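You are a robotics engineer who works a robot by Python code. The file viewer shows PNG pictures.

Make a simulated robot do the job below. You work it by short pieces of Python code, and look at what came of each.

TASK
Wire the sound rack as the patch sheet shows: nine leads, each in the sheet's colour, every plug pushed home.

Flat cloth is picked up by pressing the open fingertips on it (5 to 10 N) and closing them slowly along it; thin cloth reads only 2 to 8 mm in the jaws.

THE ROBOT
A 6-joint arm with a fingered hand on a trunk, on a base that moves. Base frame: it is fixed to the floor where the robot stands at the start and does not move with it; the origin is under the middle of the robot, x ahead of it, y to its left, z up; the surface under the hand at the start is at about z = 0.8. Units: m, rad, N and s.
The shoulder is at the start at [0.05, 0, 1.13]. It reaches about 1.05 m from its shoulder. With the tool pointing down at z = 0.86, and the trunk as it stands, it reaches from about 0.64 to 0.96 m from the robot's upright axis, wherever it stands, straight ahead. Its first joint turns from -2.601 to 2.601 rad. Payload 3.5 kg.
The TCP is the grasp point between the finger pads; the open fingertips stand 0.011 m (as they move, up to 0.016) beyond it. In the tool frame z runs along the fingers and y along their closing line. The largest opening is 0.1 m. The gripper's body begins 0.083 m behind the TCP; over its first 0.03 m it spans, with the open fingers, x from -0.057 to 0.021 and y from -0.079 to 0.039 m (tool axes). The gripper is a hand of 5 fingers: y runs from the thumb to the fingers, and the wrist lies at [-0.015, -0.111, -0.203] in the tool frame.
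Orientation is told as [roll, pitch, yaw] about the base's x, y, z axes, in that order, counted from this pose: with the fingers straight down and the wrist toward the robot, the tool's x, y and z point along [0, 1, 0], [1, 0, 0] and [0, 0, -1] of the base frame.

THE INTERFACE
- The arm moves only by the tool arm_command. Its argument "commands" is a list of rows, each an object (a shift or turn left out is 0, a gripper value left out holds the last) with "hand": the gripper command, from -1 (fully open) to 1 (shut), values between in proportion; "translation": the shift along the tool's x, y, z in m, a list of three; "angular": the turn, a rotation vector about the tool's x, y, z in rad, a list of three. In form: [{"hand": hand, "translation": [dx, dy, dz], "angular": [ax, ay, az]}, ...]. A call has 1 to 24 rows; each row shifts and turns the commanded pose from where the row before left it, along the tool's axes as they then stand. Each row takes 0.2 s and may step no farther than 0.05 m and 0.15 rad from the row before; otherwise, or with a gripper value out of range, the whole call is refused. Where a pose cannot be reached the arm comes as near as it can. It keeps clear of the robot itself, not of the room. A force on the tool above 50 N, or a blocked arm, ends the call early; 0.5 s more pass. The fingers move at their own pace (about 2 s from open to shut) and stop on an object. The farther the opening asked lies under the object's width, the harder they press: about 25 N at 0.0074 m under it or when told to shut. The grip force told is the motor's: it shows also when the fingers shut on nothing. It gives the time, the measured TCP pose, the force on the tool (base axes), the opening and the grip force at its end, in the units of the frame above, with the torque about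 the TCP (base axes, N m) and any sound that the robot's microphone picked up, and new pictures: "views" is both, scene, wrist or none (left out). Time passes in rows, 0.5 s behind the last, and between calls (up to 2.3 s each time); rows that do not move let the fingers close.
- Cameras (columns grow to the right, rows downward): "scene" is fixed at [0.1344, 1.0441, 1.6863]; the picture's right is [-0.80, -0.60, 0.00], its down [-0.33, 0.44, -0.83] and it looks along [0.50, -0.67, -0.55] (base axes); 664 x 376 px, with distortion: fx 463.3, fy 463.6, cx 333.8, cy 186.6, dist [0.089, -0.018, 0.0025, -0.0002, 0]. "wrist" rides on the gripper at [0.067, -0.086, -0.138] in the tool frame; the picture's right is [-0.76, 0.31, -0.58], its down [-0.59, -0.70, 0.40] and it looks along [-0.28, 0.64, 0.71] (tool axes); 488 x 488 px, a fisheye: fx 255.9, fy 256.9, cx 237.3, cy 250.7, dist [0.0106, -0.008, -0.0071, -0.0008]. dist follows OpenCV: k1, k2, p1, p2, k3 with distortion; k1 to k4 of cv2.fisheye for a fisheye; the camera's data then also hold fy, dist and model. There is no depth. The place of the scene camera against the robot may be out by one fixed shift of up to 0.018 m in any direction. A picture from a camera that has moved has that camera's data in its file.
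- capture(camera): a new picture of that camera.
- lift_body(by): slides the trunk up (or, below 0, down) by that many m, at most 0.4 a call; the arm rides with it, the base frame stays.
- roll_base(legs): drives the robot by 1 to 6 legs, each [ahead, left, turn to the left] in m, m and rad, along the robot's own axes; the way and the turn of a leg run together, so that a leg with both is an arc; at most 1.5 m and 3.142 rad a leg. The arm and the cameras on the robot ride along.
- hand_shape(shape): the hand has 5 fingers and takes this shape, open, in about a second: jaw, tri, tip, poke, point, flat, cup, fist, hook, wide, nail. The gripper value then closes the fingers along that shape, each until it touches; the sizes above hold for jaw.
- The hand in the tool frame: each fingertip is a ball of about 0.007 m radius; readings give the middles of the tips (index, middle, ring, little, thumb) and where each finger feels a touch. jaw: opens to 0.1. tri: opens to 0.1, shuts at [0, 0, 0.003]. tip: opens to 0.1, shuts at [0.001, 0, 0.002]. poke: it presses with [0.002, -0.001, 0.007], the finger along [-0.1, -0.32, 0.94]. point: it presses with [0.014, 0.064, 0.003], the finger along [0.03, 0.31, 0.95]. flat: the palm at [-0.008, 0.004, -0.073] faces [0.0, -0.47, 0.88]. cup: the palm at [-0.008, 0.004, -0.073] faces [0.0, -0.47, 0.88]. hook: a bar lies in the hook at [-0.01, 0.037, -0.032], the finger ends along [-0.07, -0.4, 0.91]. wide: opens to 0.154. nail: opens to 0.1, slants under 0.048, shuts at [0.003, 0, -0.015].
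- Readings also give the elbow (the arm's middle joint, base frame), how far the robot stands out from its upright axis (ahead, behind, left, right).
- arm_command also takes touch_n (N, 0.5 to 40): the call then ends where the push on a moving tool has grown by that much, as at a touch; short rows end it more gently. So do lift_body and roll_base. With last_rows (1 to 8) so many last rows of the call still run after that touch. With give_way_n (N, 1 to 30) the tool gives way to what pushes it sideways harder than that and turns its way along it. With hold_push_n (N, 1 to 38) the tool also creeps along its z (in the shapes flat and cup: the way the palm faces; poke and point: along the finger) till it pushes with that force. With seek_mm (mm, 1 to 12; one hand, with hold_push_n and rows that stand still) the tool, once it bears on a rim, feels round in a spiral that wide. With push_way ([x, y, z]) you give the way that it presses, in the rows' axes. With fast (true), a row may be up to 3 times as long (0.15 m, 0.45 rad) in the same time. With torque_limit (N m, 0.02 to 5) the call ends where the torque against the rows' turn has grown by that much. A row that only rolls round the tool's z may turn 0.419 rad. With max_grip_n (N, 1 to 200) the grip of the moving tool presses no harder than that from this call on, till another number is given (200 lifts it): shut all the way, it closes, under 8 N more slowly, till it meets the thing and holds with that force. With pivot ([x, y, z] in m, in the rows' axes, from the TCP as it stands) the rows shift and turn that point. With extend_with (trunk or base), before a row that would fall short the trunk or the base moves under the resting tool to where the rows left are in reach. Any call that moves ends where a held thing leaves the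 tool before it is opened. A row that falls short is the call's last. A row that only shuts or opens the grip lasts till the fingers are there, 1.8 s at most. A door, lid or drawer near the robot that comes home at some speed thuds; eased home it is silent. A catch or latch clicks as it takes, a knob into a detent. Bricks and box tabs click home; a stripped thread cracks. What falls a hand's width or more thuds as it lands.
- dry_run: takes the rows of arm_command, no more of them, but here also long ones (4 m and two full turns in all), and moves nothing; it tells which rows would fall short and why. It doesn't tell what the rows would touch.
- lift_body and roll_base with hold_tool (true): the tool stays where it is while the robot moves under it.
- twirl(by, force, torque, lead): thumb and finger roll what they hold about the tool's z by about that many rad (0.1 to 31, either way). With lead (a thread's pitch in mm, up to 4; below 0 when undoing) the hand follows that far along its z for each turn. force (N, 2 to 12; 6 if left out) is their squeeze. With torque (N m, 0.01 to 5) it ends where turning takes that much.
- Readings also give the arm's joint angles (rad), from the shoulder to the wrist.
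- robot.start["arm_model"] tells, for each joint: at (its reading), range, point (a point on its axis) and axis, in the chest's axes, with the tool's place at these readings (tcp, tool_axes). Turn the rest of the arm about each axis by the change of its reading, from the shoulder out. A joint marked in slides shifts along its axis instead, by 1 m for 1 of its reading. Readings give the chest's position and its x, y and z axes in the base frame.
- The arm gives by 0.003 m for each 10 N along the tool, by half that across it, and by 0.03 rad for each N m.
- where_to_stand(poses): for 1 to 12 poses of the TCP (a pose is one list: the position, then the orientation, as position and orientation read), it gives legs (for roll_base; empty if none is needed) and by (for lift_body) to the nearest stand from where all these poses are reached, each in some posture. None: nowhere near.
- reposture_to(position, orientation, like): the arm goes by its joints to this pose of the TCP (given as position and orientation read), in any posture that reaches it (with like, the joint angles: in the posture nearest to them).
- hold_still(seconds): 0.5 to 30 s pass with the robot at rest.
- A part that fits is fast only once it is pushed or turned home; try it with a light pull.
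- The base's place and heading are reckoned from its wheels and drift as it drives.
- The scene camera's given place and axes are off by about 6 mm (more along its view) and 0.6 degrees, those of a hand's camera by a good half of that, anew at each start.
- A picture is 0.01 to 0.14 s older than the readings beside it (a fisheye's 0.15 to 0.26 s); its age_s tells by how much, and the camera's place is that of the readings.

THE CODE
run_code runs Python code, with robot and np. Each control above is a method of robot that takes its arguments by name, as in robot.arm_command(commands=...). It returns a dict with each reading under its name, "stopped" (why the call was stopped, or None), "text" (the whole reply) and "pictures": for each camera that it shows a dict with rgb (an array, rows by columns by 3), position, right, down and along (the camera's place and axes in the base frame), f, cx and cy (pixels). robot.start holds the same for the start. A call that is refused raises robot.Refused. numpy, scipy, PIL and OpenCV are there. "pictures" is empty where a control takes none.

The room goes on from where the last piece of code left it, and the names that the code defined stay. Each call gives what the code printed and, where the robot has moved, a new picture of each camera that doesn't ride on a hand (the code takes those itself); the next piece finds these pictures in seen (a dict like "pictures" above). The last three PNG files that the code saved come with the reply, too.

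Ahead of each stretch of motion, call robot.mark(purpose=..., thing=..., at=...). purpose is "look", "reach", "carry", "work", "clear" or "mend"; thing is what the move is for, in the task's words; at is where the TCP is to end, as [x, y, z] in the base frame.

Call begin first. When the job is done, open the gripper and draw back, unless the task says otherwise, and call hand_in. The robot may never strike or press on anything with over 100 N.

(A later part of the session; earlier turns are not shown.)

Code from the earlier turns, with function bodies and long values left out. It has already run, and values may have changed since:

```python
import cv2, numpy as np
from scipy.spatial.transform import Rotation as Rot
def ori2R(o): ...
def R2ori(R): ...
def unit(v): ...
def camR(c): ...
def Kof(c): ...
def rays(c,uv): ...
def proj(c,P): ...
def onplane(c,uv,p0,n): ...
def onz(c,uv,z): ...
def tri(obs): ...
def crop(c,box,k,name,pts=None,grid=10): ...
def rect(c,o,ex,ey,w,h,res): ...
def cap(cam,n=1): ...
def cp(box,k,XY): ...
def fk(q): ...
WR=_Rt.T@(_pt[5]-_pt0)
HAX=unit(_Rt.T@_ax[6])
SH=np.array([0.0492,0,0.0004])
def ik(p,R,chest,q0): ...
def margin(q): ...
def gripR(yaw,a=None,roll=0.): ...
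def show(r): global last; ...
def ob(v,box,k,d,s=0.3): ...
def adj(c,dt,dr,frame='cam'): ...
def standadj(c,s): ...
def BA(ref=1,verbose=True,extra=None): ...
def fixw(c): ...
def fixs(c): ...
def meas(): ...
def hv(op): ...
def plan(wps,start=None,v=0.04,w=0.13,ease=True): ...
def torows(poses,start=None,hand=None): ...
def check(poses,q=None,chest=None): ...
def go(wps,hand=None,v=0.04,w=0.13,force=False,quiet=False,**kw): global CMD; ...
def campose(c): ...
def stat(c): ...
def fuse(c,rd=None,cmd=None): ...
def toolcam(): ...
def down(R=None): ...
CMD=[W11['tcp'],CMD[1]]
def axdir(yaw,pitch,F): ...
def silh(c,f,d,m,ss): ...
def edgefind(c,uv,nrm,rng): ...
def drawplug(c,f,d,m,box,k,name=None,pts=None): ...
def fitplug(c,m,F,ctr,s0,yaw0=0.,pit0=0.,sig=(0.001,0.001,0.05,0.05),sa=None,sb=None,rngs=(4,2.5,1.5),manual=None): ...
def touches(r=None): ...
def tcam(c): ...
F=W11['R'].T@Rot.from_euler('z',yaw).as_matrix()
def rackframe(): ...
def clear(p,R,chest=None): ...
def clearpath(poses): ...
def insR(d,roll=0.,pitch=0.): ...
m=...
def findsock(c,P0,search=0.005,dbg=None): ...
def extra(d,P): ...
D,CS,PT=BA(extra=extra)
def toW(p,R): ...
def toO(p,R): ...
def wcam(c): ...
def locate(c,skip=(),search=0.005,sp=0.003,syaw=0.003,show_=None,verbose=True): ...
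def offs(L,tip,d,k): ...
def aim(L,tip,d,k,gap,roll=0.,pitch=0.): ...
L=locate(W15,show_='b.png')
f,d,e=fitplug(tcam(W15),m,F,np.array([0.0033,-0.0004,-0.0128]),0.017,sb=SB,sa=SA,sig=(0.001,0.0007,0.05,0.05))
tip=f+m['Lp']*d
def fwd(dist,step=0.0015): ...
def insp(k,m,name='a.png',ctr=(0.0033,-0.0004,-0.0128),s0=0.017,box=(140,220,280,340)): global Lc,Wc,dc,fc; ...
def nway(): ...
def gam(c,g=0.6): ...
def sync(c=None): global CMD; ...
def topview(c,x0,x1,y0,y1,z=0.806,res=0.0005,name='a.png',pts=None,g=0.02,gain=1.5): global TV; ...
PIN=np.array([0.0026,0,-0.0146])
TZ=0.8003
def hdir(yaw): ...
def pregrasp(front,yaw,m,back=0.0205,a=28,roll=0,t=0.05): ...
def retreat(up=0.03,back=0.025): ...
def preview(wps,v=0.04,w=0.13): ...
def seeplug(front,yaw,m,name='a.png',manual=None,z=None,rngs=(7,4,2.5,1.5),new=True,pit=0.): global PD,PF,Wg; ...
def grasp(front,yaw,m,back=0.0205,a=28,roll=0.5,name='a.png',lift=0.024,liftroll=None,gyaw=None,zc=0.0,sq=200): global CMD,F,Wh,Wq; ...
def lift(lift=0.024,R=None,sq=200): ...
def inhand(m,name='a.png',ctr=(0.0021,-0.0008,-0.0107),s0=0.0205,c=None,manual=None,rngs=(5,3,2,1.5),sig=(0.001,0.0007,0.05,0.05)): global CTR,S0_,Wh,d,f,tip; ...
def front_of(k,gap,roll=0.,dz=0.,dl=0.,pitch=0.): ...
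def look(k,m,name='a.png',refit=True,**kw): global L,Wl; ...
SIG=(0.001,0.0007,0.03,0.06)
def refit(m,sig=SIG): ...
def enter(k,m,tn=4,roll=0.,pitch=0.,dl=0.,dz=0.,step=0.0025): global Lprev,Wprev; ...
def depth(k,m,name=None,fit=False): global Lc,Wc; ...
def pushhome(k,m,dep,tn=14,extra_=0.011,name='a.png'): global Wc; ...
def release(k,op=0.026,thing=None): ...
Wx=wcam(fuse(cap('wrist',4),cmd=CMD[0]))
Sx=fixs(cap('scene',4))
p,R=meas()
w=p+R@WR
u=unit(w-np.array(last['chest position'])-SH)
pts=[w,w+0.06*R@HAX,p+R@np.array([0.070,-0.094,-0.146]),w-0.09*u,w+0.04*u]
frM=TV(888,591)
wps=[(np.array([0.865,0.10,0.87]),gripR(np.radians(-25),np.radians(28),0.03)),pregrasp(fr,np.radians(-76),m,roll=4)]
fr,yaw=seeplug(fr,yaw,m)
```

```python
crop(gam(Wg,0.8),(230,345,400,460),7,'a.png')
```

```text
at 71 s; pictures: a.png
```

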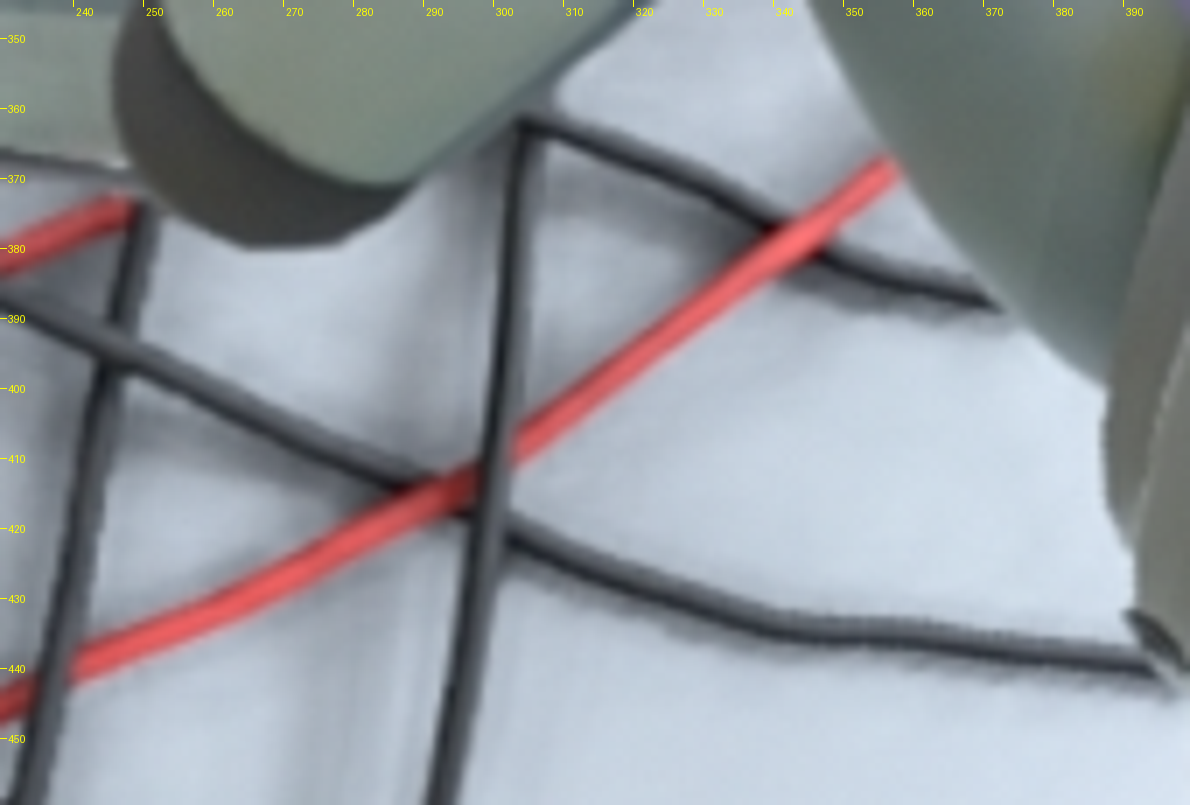

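```python
def ontable(m,ctr=(0.0025,-0.0008,-0.0112),s0=0.0205,manual=None,sy=0.08):
    """plug still flat on the table: what the picture shows is yaw; fold it into F"""
    global F
    inhand(m,None,ctr,s0,c=Wq,sig=(0.0012,0.0007,sy,0.012),manual=manual)
    dd=F.T@d; F=F@Rot.from_euler('z',np.arctan2(dd[1],dd[0])).as_matrix()
if grasp(fr,yaw,m,gyaw=np.radians(-77),roll=1):
    ontable(m)
    robot.mark(purpose='carry',thing='black lead plug to POWER 5 V',at=[0.975,-0.172,0.84])
    if lift(R=gripR(np.radians(-75),np.radians(28),np.radians(3))): inhand(m,sig=SIG)
Sx=fixs(cap('scene',4)); crop(gam(Sx,0.8),(270,120,400,240),8,'b.png')
```

```text
t 73.0 stop: None | p [0.8474, 0.0977, 0.8001] o [0.493, 0.029, -2.913] F [-1.4, 3.0, 11.9] T [0.12, -0.48, 0.12] open 0.0228 grip 0.1 
   q [-0.298, 1.265, 0.0, 0.291, 2.775, 1.939, 0.23] chest [0.173, 0.0142, 1.2096]
   >> touch: [-, -, -, -, [-0.0009, -0.0431, -0.0114]]
   >> joints allow a turn about the tool's z of: [0.175, -3.142]
   off by [-0.0023  0.0018  0.0034]
t 76.2 stop: None | p [0.8494, 0.0964, 0.8006] o [0.49, 0.014, -2.918] F [1.1, -0.5, 3.8] T [0.01, 0.01, 0.02] open 0.0025 grip 4.8 
   q [-0.295, 1.265, 0.0, 0.293, 2.773, 1.95, 0.225] chest [0.1745, 0.014, 1.2084]
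   >> mean force: [-0.18, -0.08, 3.86]
   >> touch: [[-0.0005, 0.0053, -0.0092], -, -, -, [-0.0008, -0.0063, -0.0074]]
   >> joints allow a turn about the tool's z of: [0.175, -3.142]
pinch height [0.8171 0.8153]
NO GRIP
at 77 s; pictures: scene, a.png, b.png
```

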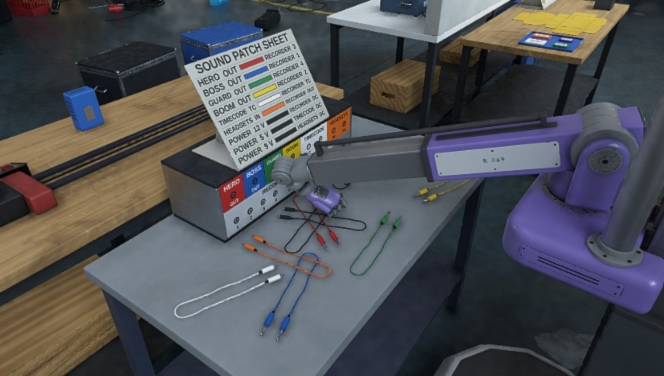

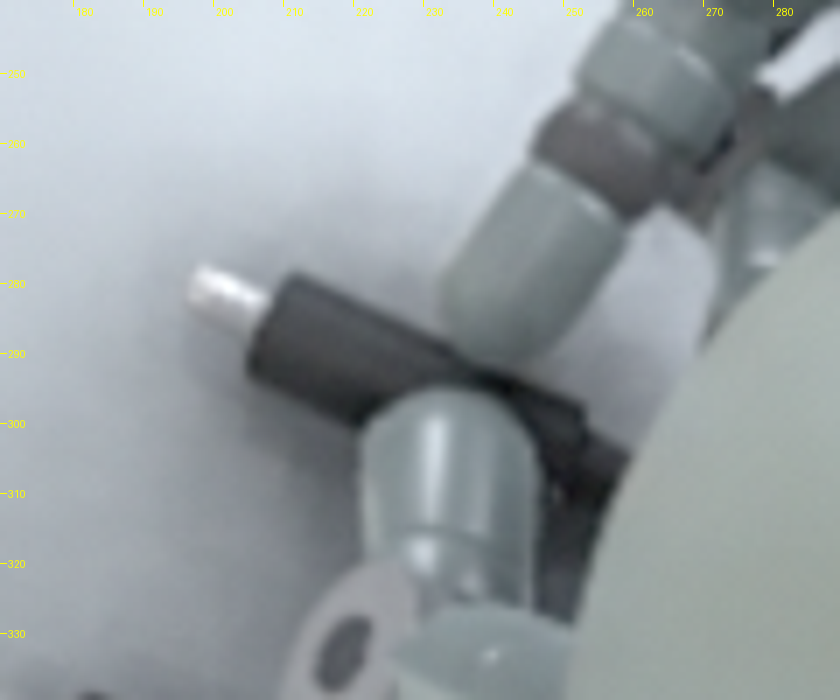

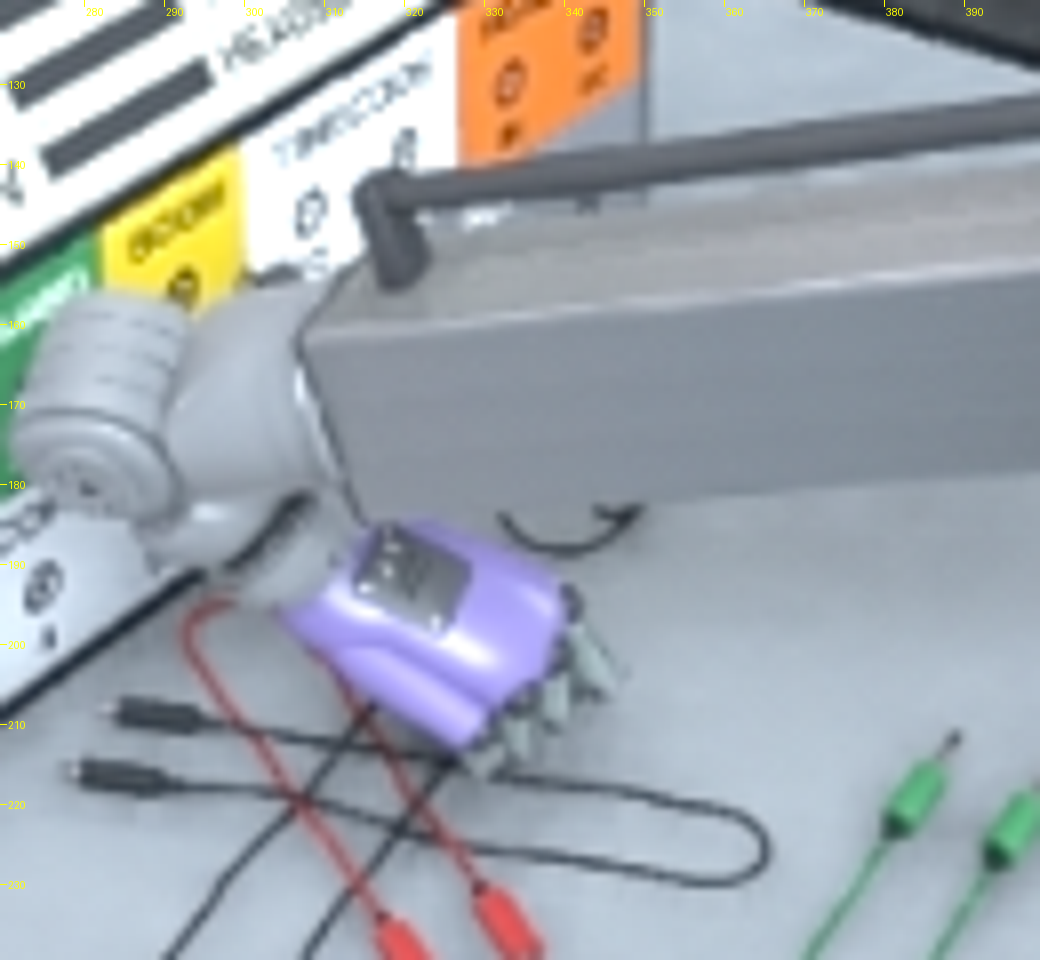

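```python
robot.mark(purpose='mend',thing='black lead plug (5 V)',at=[0.825,0.09,0.794])
side=CMD[1][:,1].copy(); side[2]=0; side=unit(side)
go([(CMD[0]+0.025*side+[0,0,0.001],CMD[1])],v=0.008)
show(robot.arm_command(commands=[{'hand':hv(0.023)}]))
fr=fr+0.025*side
Wg=fuse(cap('wrist',3),cmd=CMD[0])
fr,yaw=seeplug(fr,yaw,m,new=False)
```

```text
t 78.6 stop: None | p [0.8254, 0.0912, 0.8004] o [0.49, 0.016, -2.918] F [1.8, 0.3, 3.2] T [0.0, 0.0, -0.01] open 0.0031 grip 5.7 
   q [-0.297, 1.255, 0.0, 0.271, 2.777, 1.941, 0.23] chest [0.1744, 0.0141, 1.2084]
   >> touch: [[-0.0001, 0.006, -0.0093], -, -, -, [-0.0001, -0.0063, -0.0071]]
   >> joints allow a turn about the tool's z of: [0.175, -3.142]
t 80.2 stop: None | p [0.8252, 0.0896, 0.7989] o [0.49, 0.014, -2.918] F [-0.3, -0.7, 0.2] T [-0.01, 0.0, -0.01] open 0.0233 grip 0.1 
   q [-0.297, 1.253, 0.0, 0.271, 2.777, 1.941, 0.23] chest [0.1746, 0.0141, 1.2083]
   >> mean force: [0.09, 0.09, 0.85]
   >> joints allow a turn about the tool's z of: [0.175, -3.142]
fit: front 16.7 mm ahead, off left/up 1.4 -0.1 mm, yaw -7.3 pitch 0.0 deg, rms 0.46 px
front [0.827  0.0729 0.8061] yaw -87.7 box 163 250
at 80 s; pictures: scene, a.png
```

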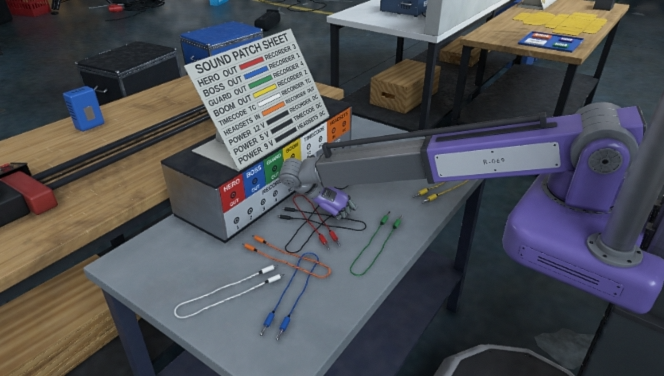

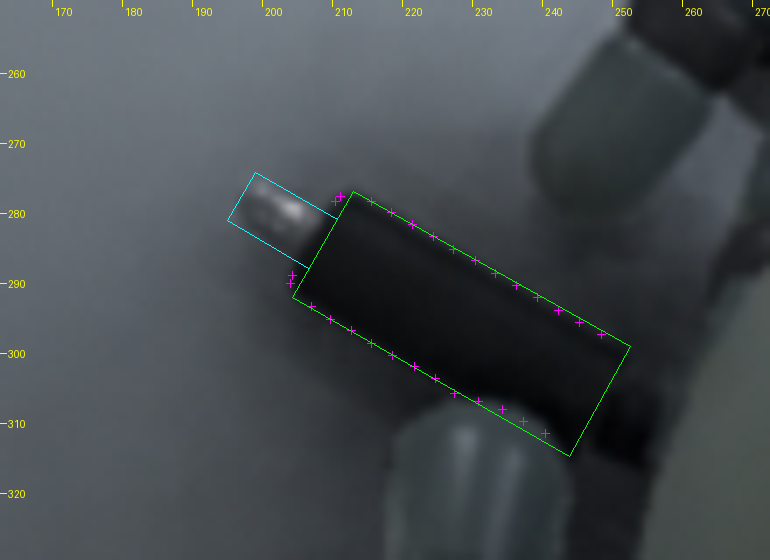

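```python
def grasp(front,yaw,m,back=0.0205,a=28,roll=0.5,name='a.png',gyaw=None,zc=0.0,dl=0.):
    global F,Wh,CMD,Wq
    gy=yaw if gyaw is None else gyaw
    R=gripR(gy,np.radians(a),np.radians(roll)); G=np.r_[(front-back*hdir(yaw)+dl*hdir(yaw+np.pi/2))[:2],TZ+0.009+zc]
    p=G-R@PIN; wps=[toO(p+[0,0,0.0012],R)]
    if CMD[0][2]>p[2]+0.025: wps.insert(0,toO(p+[0,0,0.017]-0.003*hdir(yaw),R))
    go(wps,v=0.005,max_grip_n=5,touch_n=4)
    if last['stopped'] and last['position'][2]>p[2]+0.003:
        crop(gam(cap('wrist',2)),(150,220,310,380),5,name); print('EARLY TOUCH',last['position'][2]-p[2]); return False
    show(robot.arm_command(commands=[{},{},{'hand':1.0},{'hand':1.0}],max_grip_n=5,hold_push_n=3,push_way=down()))
    Wq=sync(fuse(cap('wrist',3))); t=touches()
    F=toW(Wq['tcp'],Wq['R'])[1].T@Rot.from_euler('z',yaw).as_matrix()
    hz=(Wq['tcp']+Wq['tips'][[0,4]]@Wq['R'].T)[:,2]; print('pinch height',hz)
    ok=t[0] is not None and t[4] is not None and last['opening']>0.003 and hz.mean()<TZ+0.0125
    if not ok:
        crop(gam(Wq),(170,240,290,340),7,name); print('NO GRIP'); return False
    return True
robot.mark(purpose='reach',thing='black lead plug (5 V)',at=[0.826,0.09,0.794])
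if grasp(fr,yaw,m,gyaw=np.radians(-80),roll=1):
    ontable(m,sy=0.12)
    robot.mark(purpose='carry',thing='black lead plug to POWER 5 V',at=[0.975,-0.172,0.84])
    if lift(R=gripR(np.radians(-77),np.radians(28),np.radians(3))): inhand(m,sig=SIG)
```

```text
t 81.2 stop: None | p [0.8279, 0.0899, 0.7962] o [0.492, 0.016, -2.964] F [-0.6, -1.2, 0.8] T [0.03, -0.01, -0.01] open 0.0234 grip 0.1 
   q [-0.288, 1.251, 0.0, 0.278, 2.801, 1.951, 0.269] chest [0.1745, 0.014, 1.2084]
   >> touch: [[-0.0023, 0.018, -0.0066], -, -, -, -]
   >> joints allow a turn about the tool's z of: [0.0, -3.316]
t 84.3 stop: None | p [0.8274, 0.0897, 0.7948] o [0.49, 0.018, -2.964] F [-1.6, 0.3, 2.4] T [0.07, 0.02, 0.03] open 0.006 grip 5.6 
   q [-0.288, 1.25, 0.0, 0.279, 2.801, 1.948, 0.269] chest [0.1743, 0.0141, 1.2084]
   >> mean force: [-0.68, -0.26, 2.06]
   >> touch: [[0.0038, 0.0062, -0.0144], -, -, -, [0.0017, -0.0064, -0.0147]]
   >> joints allow a turn about the tool's z of: [0.0, -3.316]
pinch height [0.809  0.8097]
fit: front 19.6 mm ahead, off left/up -0.2 -0.0 mm, yaw 3.4 pitch -0.0 deg, rms 0.11 px
t 85.8 stop: None | p [0.8283, 0.0904, 0.8169] o [0.492, 0.054, -2.916] F [-0.8, 1.0, -1.2] T [0.0, 0.03, 0.02] open 0.0059 grip 4.9 
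   q [-0.297, 1.279, 0.0, 0.26, 2.773, 1.927, 0.234] chest [0.1745, 0.0141, 1.2083]
   >> touch: [[0.004, 0.0056, -0.0132], -, -, -, [0.002, -0.0062, -0.0144]]
   >> joints allow a turn about the tool's z of: [0.175, -3.316]
t 86.5 stop: None | p [0.8284, 0.0904, 0.8166] o [0.492, 0.054, -2.916] F [0.6, 0.5, 0.3] T [0.01, 0.01, 0.01] open 0.0031 grip 25.1 
   q [-0.297, 1.279, 0.0, 0.26, 2.773, 1.927, 0.236] chest [0.1746, 0.0141, 1.2083]
   >> mean force: [-0.1, -0.61, -0.64]
   >> touch: [[0.0029, 0.0047, -0.0134], -, -, -, [0.0024, -0.0078, -0.012]]
   >> joints allow a turn about the tool's z of: [0.175, -3.316]
fit: front 19.5 mm ahead, off left/up 0.6 -0.1 mm, yaw 0.8 pitch -1.8 deg, rms 0.02 px
at 87 s; pictures: scene, a.png
```

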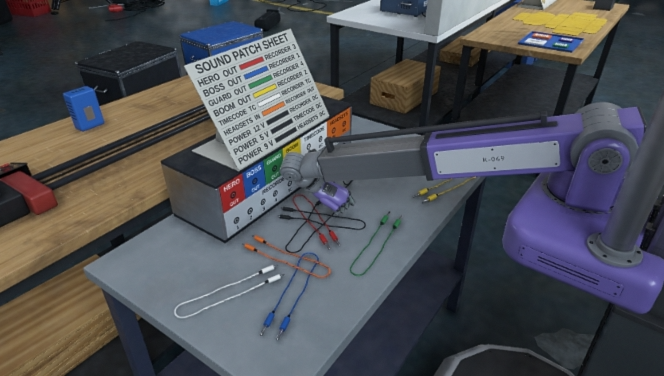

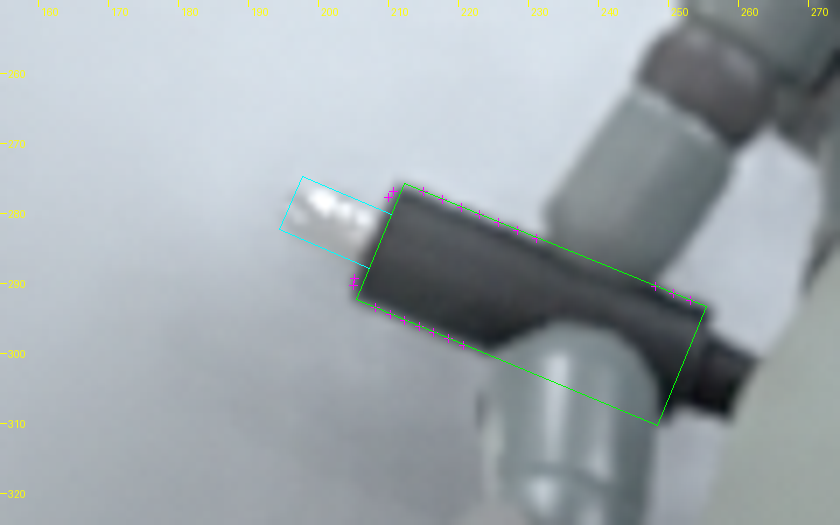

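```python
k='Pc'
wps=[(np.array([0.82,0.02,0.885]),gripR(np.radians(-55),np.radians(28),0.03)),(np.array([0.85,-0.15,0.89]),gripR(np.radians(-10),np.radians(28))),front_of(k,0.05,dz=0.008),front_of(k,0.012)]
preview(wps,0.03,0.12); go(wps,v=0.03,w=0.12)
def look(k,m,name='a.png',sig=None,**kw):
    global L,Wl
    Wl=fuse(cap('wrist',3),cmd=CMD[0]); L=locate(Wl,**kw)
    inhand(m,None,CTR,S0_,c=Wl,rngs=(4,3,2,1.5),sig=sig or SIG)
    e=offs(L,tip,d,k); n,l=rackframe()
    if name: drawplug(gam(L,0.8),L['tcp']+L['R']@f,L['R']@d,m,(120,225,275,330),5,name,proj(L,[PT[k],PT[k]+(e@n)*n]))
    return e
look(k,m)
Sx=fixs(cap('scene',4)); crop(gam(Sx,0.8),(265,140,400,260),7,'b.png')
```

```text
rows 16 margins [2.2792 0.5996 0.0838 0.129  0.0882 1.8015] jump 0.12 q [ 0.1389  1.2654  0.      0.182   2.367   0.7796 -1.1988] {'wrist': 0.073, 'base': 0.087, 'cam': 0.039, 'fore': 0.135, 'palm': 0.056, 'kn': 0.071}
t 90.2 stop: None | p [0.974, -0.1722, 0.8382] o [0.519, 0.001, -1.472] F [-0.3, 0.7, -0.2] T [0.03, -0.02, -0.01] open 0.0014 grip 24.9 
   q [0.134, 1.264, 0.0, 0.182, 2.367, 0.778, -1.196] chest [0.1738, 0.0125, 1.2083]
   >> touch: [[0.0046, 0.0054, -0.0118], -, -, -, [0.0027, -0.006, -0.0099]]
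   >> joints allow a turn about the tool's z of: [1.047, -0.873]
locate ['H_IN', 'H_DC', 'Pb', 'Pc'] shift mm [-0.5 -0.5  0. ] rot deg [-0.01 -0.05 -0.03] max res px 0.06
fit: front 20.3 mm ahead, off left/up 0.8 -0.3 mm, yaw -2.0 pitch 3.7 deg, rms 0.19 px
pin vs Pc: gap 10.5 left -1.5 up 0.7 mm; axis yaw -2.6 pitch 5.5 deg
at 91 s; pictures: scene, a.png, b.png
```

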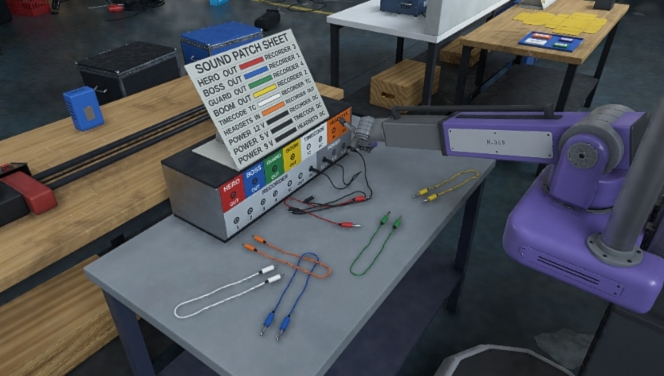

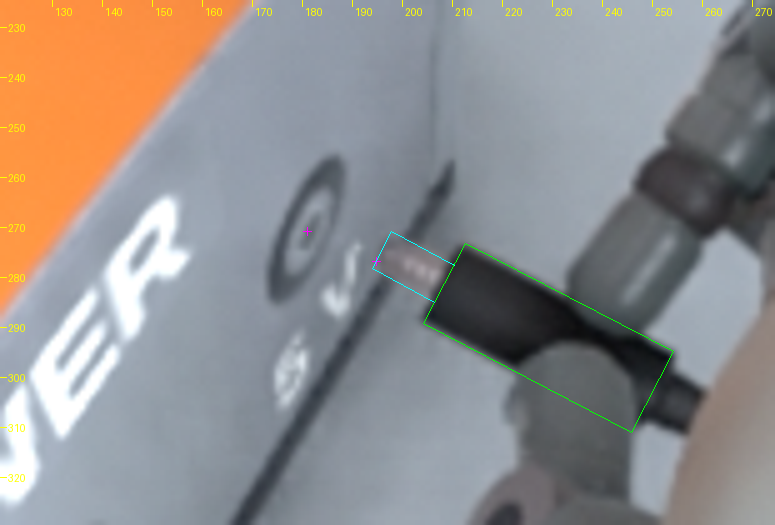

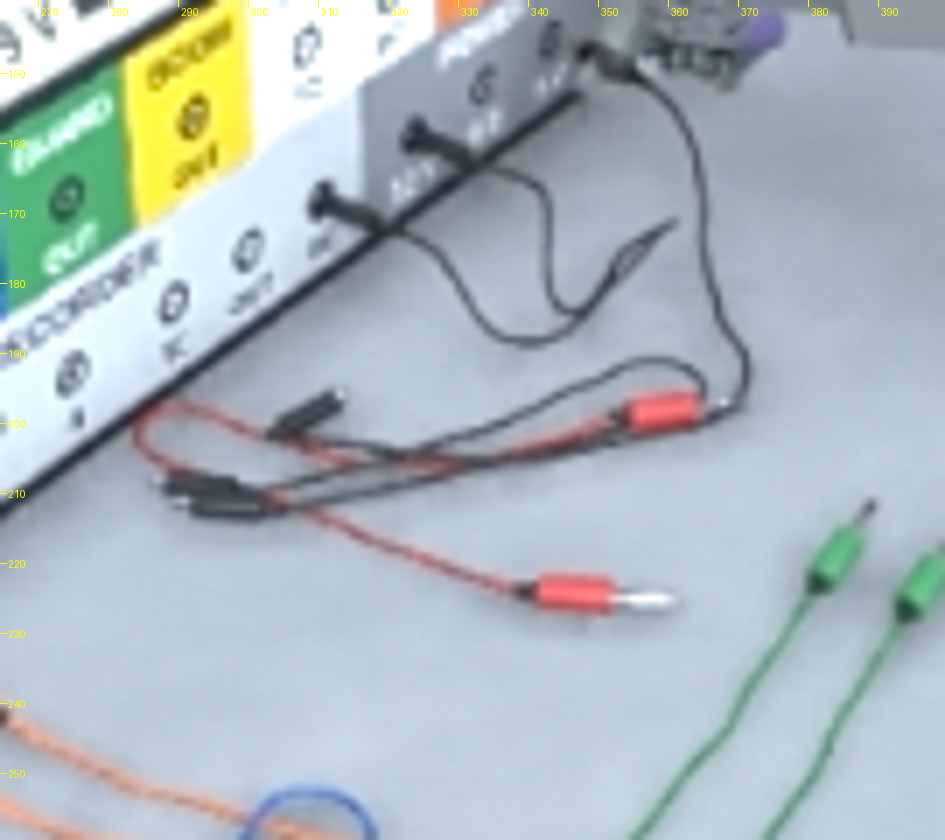

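```python
def insert(k,m,thing,roll=0.,tn=14,**kw):
    n,l=rackframe(); robot.mark(purpose='work',thing=thing,at=[float(x) for x in front_of(k,-m['Lp'],roll)[0]])
    dep=enter(k,m,roll=roll,**kw)
    if dep>0.0018:
        ok=pushhome(k,m,dep,tn=tn); print('SNAP' if ok else 'no snap'); return ok
    depth(k,m,'a.png'); print('NOT IN'); return False
ok=insert(k,m,'black lead plug into POWER 5 V')
Sx=fixs(cap('scene',5)); topview(Sx,0.70,1.02,-0.16,0.30,res=0.0004,name='b.png')
```

```text
t 92.5 stop: stopped in row 7: the force on the tool changed by as much as was asked; the commanded pose now lies on the row's line, as far along as the tool got | p [0.987, -0.1714, 0.8407] o [0.431, -0.002, -1.425] F [0.2, -1.0, -0.9] T [-0.01, -0.02, -0.03] open 0.0007 grip 24.7 
   q [0.133, 1.29, 0.0, 0.201, 2.426, 0.84, -1.335] chest [0.1739, 0.0126, 1.2083]
   >> touch: [[0.0045, 0.0058, -0.0118], -, -, -, [0.0027, -0.0054, -0.0086]]
   >> joints allow a turn about the tool's z of: [1.047, -0.698]
   >> stopped in row 7: the force on the tool changed by as much as was asked; the commanded pose now lies on the row's line, as far along as the tool got
pin vs Pc: gap -2.9 left 0.4 up 0.1 mm; axis yaw -0.1 pitch 0.4 deg
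t 94.9 stop: stopped in row 6: the force on the tool changed by as much as was asked; the commanded pose now lies on the row's line, as far along as the tool got | p [0.9896, -0.1726, 0.8405] o [0.431, 0.001, -1.438] F [-3.5, -1.8, 1.7] T [0.0, -0.08, -0.07] open 0.0007 grip 24.9 
   q [0.131, 1.293, 0.0, 0.204, 2.424, 0.848, -1.326] chest [0.1734, 0.0123, 1.2084]
   >> touch: [[0.0042, 0.0069, -0.0112], -, -, -, [0.0012, -0.0053, -0.0091]]
   >> joints allow a turn about the tool's z of: [1.047, -0.698]
   >> stopped in row 6: the force on the tool changed by as much as was asked; the commanded pose now lies on the row's line, as far along as the tool got
no snap
at 95 s; pictures: scene, a.png, b.png
```

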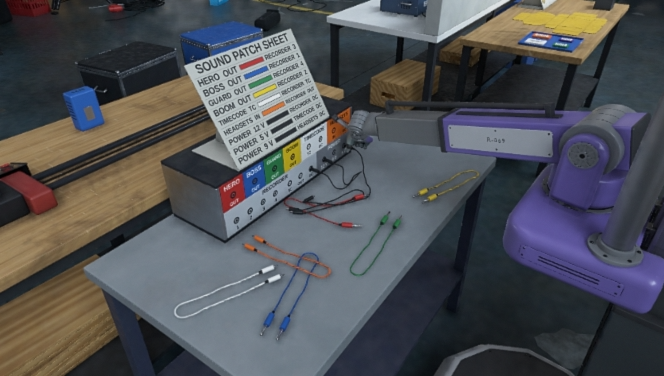

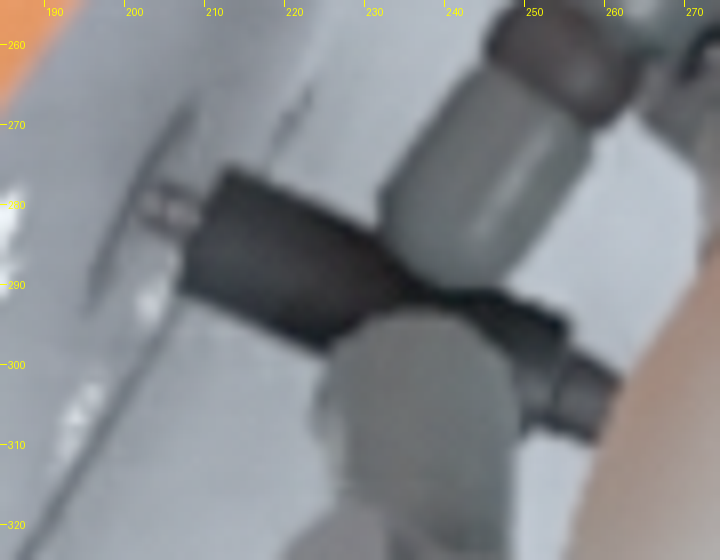

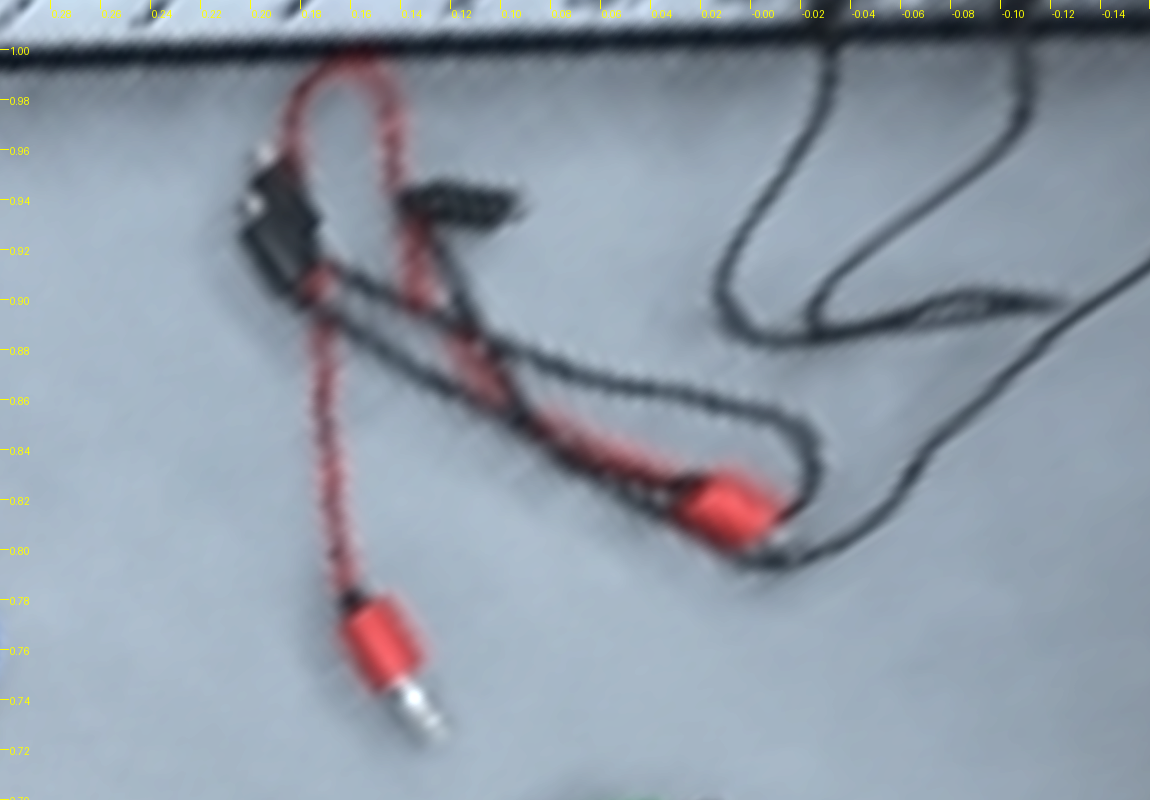

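```python
def nudge(dl,dz):
    n,l=rackframe(); return [{'translation':[float(x) for x in meas()[1].T@(dl*l+np.array([0,0,dz]))]}]
r=show(robot.arm_command(commands=nudge(-0.0005,0.0005)+fwd(0.015,0.002),touch_n=17))
Wc=fuse(cap('wrist',3)); crop(gam(Wc),(185,255,275,325),8,'a.png')
```

```text
t 97.3 stop: stopped in row 7: the force on the tool changed by as much as was asked; the commanded pose now lies on the row's line, as far along as the tool got | p [0.9917, -0.1729, 0.8418] o [0.43, 0.0, -1.43] F [-6.2, 0.2, 0.1] T [0.02, -0.07, -0.02] open 0.0015 grip 24.9 
   q [0.133, 1.293, 0.0, 0.206, 2.428, 0.841, -1.335] chest [0.1733, 0.0125, 1.2083]
   >> touch: [[0.0026, 0.005, -0.0098], -, -, -, [0.001, -0.006, -0.0091]]
   >> joints allow a turn about the tool's z of: [1.047, -0.698]
   >> stopped in row 7: the force on the tool changed by as much as was asked; the commanded pose now lies on the row's line, as far along as the tool got
at 97 s; pictures: scene, a.png
```

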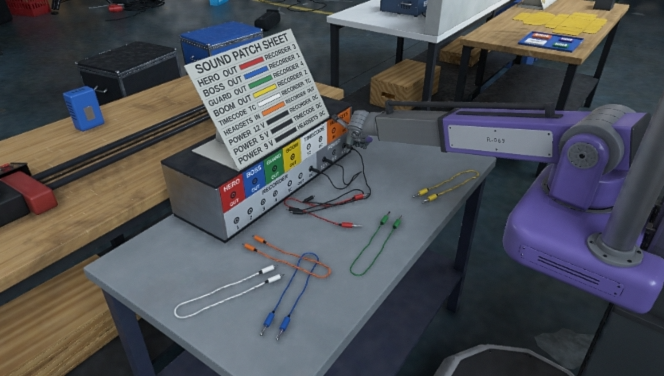

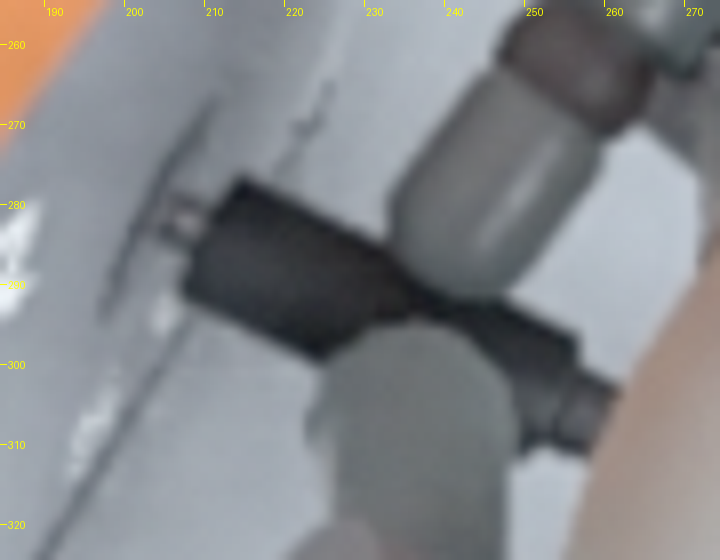

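```python
Lc=locate(Wc,skip=['Pc'],show_='c.png')
inhand(m,None,CTR,0.018,c=Wc,rngs=(3,2,1.5),sig=SIG); offs(Lc,tip,d,'Pc')
n,l=rackframe()
im=drawplug(gam(Lc),Lc['tcp']+Lc['R']@f,Lc['R']@d,m,(185,255,275,325),10,'a.png',proj(Lc,[PT['Pc']-n*s for s in np.arange(0,0.05,0.005)]))
Sx=fixs(cap('scene',8)); crop(gam(Sx,0.7),(315,140,370,175),20,'b.png',pts=proj(Sx,[PT[kk]-n*s for kk in ('Pc','P12') for s in (0,0.02,0.04)]))
```

```text
locate ['H_IN', 'H_DC', 'Pb'] shift mm [-1.2  0.5  0.1] rot deg [ 0.01 -0.09 -0.  ] max res px 0.16
fit: front 18.0 mm ahead, off left/up 1.1 -0.5 mm, yaw -1.2 pitch 1.7 deg, rms 0.17 px
pin vs Pc: gap -4.8 left 0.0 up 0.2 mm; axis yaw 0.6 pitch -1.6 deg
at 97 s; pictures: c.png, a.png, b.png
```

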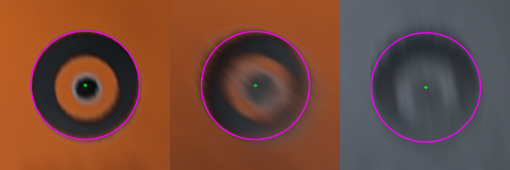

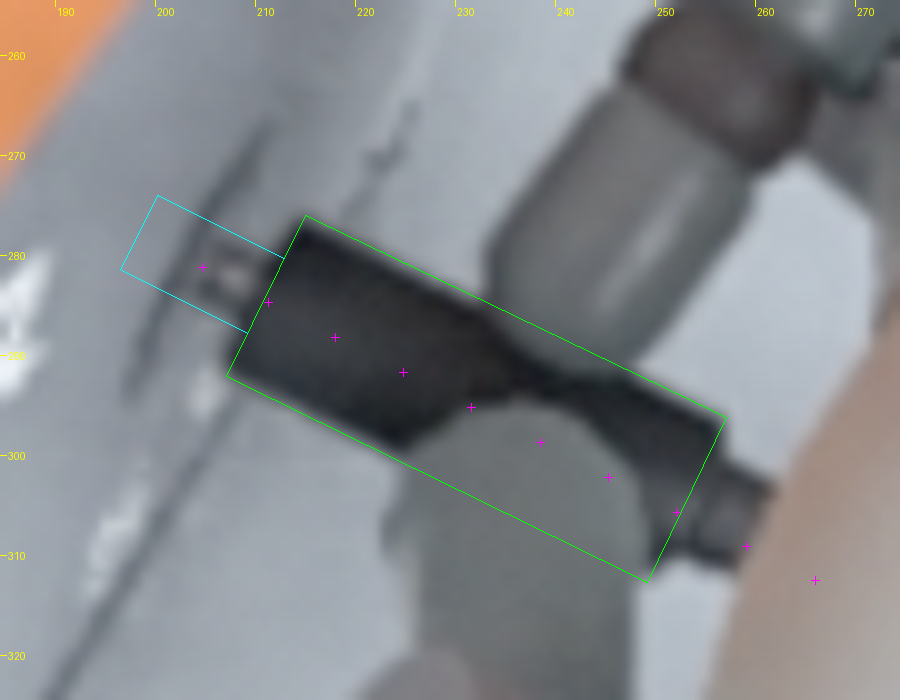

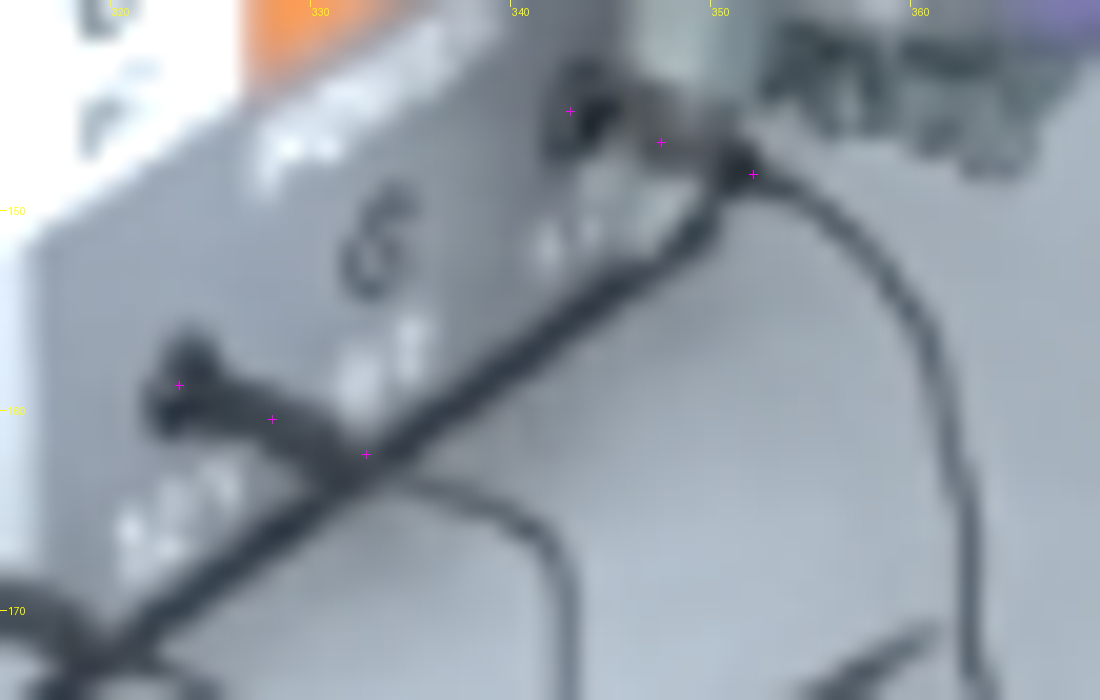

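```python
r=show(robot.arm_command(commands=[{}]*4,hold_push_n=20,push_way=nway(),seek_mm=2))
Wc=fuse(cap('wrist',3)); crop(gam(Wc),(185,255,275,325),8,'a.png')
```

```text
t 109.3 stop: stopped in row 4: it sank and bears again, or is held from two sides; the commanded pose is now the measured one | p [0.9994, -0.1723, 0.843] o [0.483, -0.014, -1.451] F [-6.3, 0.0, -0.6] T [0.01, -0.02, -0.01] open 0.0025 grip 25.2 
   q [0.127, 1.286, 0.0, 0.208, 2.382, 0.817, -1.255] chest [0.1734, 0.0126, 1.2084]
   >> mean force: [-7.63, 0.27, 0.32]
   >> touch: [[0.0015, 0.006, -0.0102], -, -, -, [-0.0007, -0.0054, -0.0105]]
   >> joints allow a turn about the tool's z of: [1.047, -0.873]
   >> the tool went since the first touch: [0.0078, 0.0008, 0.0014]
   >> heard: snap
   >> stopped in row 4: it sank and bears again, or is held from two sides; the commanded pose is now the measured one
at 109 s; pictures: scene, a.png
```

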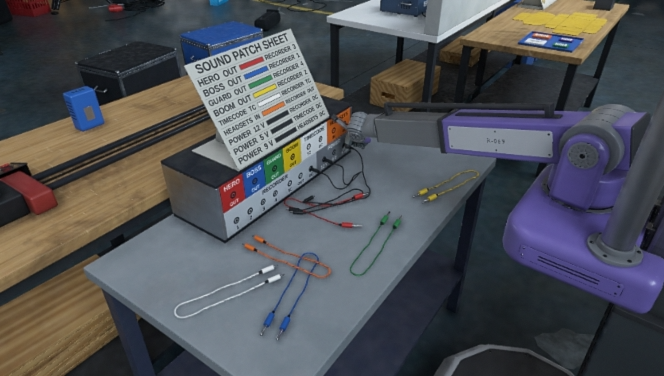

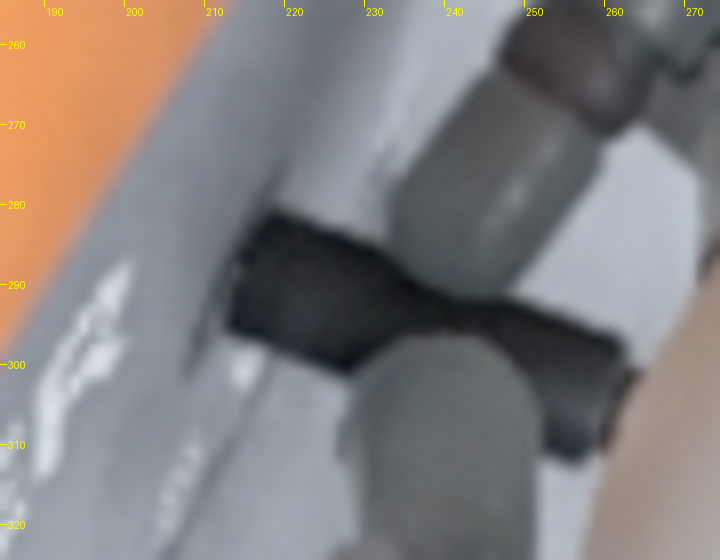

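```python
release('Pc',0.024,'black lead plug in POWER 5 V')
robot.mark(purpose='reach',thing='black lead, second plug (TIMECODE DC)',at=[0.93,0.11,0.80])
wps=[retreat(0.04,0.025),(np.array([0.93,-0.08,0.91]),gripR(0.03,np.radians(28))),(np.array([0.91,0.035,0.895]),gripR(0.05,np.radians(26)))]
preview(wps); go(wps)
Wx=wcam(fuse(cap('wrist',5),cmd=CMD[0]))
topview(Wx,0.72,1.01,-0.05,0.25,z=0.805,res=0.00028)
crop(gam(Wx,0.8),(0,0,488,488),2,'b.png',grid=50)
```

```text
t 111.2 stop: None | p [0.999, -0.1727, 0.8426] o [0.482, -0.011, -1.45] F [0.3, -0.1, 0.0] T [-0.01, 0.02, 0.02] open 0.0254 grip 0.2 
   q [0.127, 1.286, 0.0, 0.208, 2.384, 0.815, -1.26] chest [0.1738, 0.0125, 1.2083]
   >> joints allow a turn about the tool's z of: [1.047, -0.873]
rows 8 margins [2.3473 0.6404 0.1262 0.4556 0.8478 1.7215] jump 0.07 q [-0.2183  1.3423  0.      0.1291  2.3504  1.1594 -0.9861] {'wrist': 0.115, 'base': 0.087, 'cam': 0.05, 'fore': 0.179, 'palm': 0.056, 'kn': 0.072}
t 113.3 stop: None | p [0.9081, 0.0373, 0.8947] o [0.455, -0.003, -1.526] F [0.2, 0.3, 0.0] T [-0.04, -0.01, 0.0] open 0.0253 grip 0.0 
   q [-0.225, 1.344, 0.0, 0.127, 2.346, 1.166, -0.977] chest [0.1744, 0.0136, 1.2082]
   >> joints allow a turn about the tool's z of: [1.047, -1.222]
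at 113 s; pictures: scene, a.png, b.png
```

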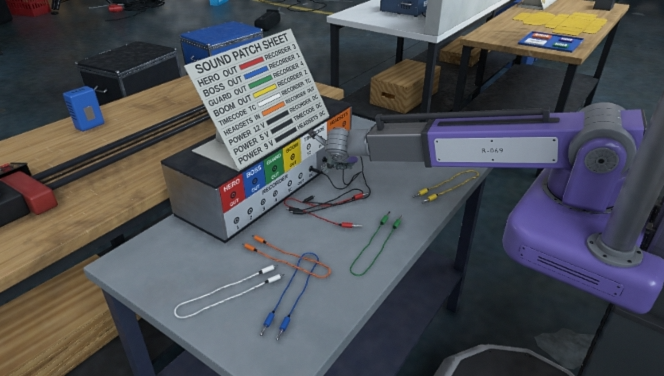

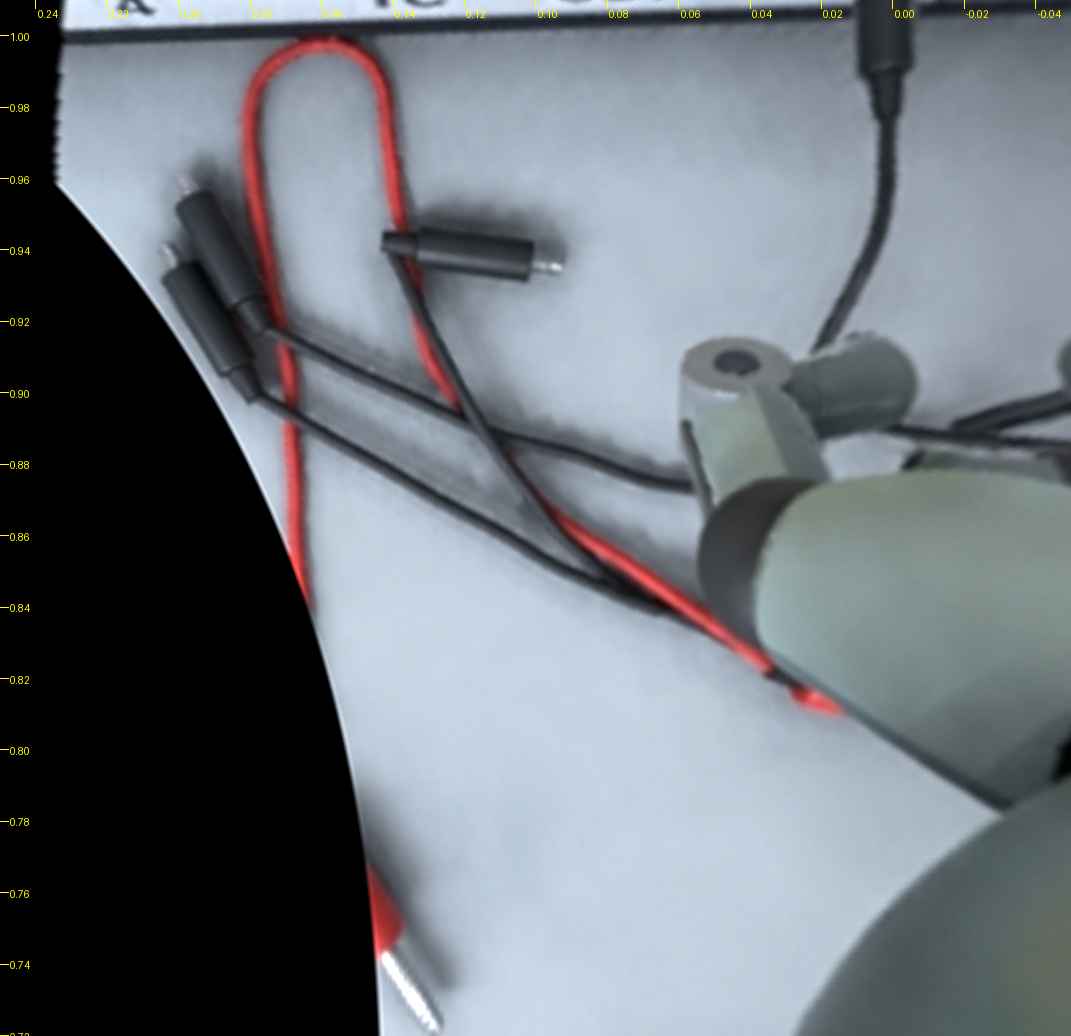

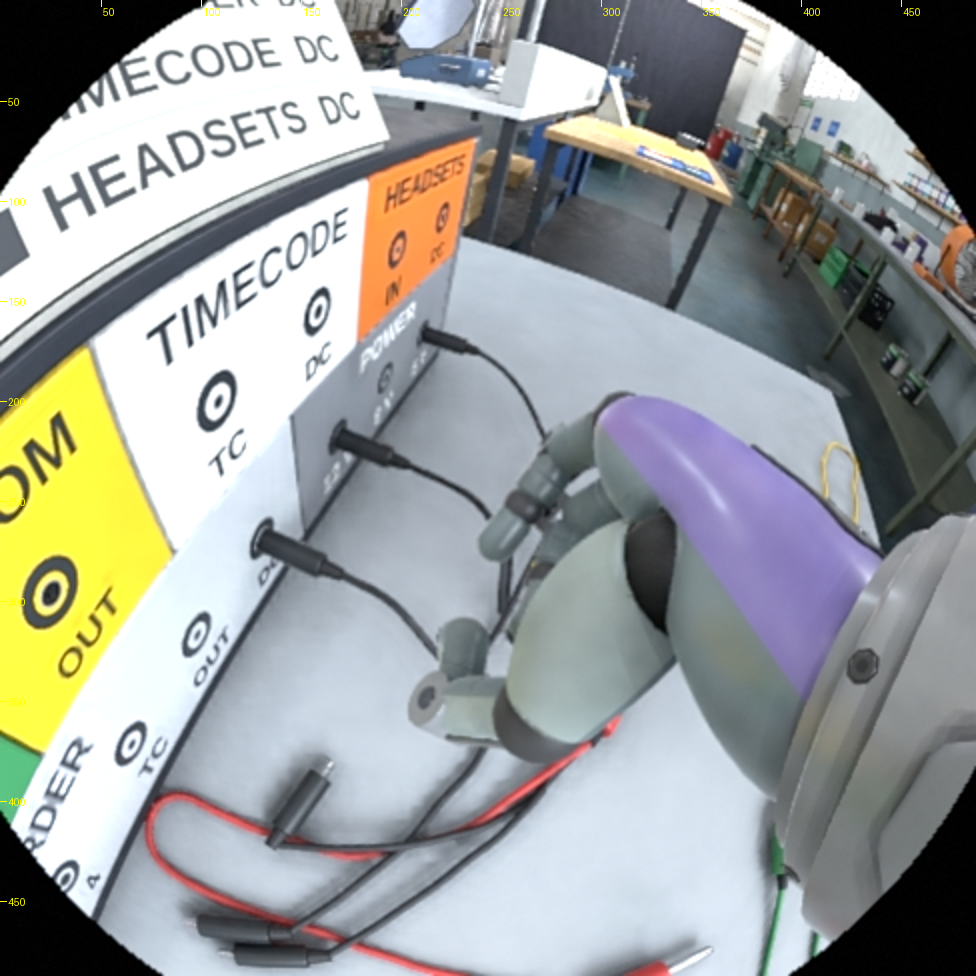

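```python
def fingerpose(P,yaw,tipt,a=28,roll=0.):
    R=gripR(yaw,np.radians(a),np.radians(roll)); return toO(np.array(P)-R@np.array(tipt),R)
robot.mark(purpose='reach',thing='black lead plug (9 V)',at=[0.905,0.19,0.795])
IDX=np.array([0.0019,0.0225,-0.0141]); hy=np.radians(14)
wps=[fingerpose([0.885,0.155,0.85],hy,IDX)]
preview(wps); go(wps,hand=hv(0.03))
print(last['fingertips'])
Wg=fuse(cap('wrist',5),cmd=CMD[0]); Lg=locate(Wg)
P=Lg['tcp']+Wg['tips']@Lg['R'].T; print(P[[0,4]])
topview(Lg,0.86,0.98,0.12,0.24,z=0.806,res=0.00015,g=0.01,pts=[(0.9025,0.165)])
```

```text
rows 5 margins [2.1298 0.5774 0.127  0.518  0.8592 2.031 ] jump 0.06 q [-0.4358  1.2406  0.      0.1364  2.295   1.0838 -0.8576] {'wrist': 0.171, 'base': 0.147, 'cam': 0.101, 'fore': 0.233, 'palm': 0.117, 'kn': 0.133}
t 114.8 stop: None | p [0.8835, 0.177, 0.8379] o [0.491, -0.003, -1.326] F [0.3, -0.1, -0.6] T [0.01, 0.04, -0.01] open 0.031 grip 0.1 
   q [-0.438, 1.241, 0.0, 0.134, 2.288, 1.082, -0.852] chest [0.1743, 0.014, 1.2082]
   >> joints allow a turn about the tool's z of: [1.047, -1.396]
[[0.0019, 0.0235, -0.0141], [-0.008, -0.0116, -0.0326], [-0.023, -0.0161, -0.0411], [-0.033, -0.0158, -0.0487], [0.002, -0.0226, -0.0149]]
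locate ['GUARD', 'BOOM', 'T_TC', 'T_DC', 'H_IN', 'R3', 'R4', 'R_TC', 'R_OUT', 'Pb'] shift mm [ 0.4 -4.5  1.6] rot deg [-0.12 -0.02 -0.52] max res px 0.31
[[0.8843 0.1478 0.8526]
 [0.8733 0.1926 0.8531]]
at 115 s; pictures: scene, a.png
```

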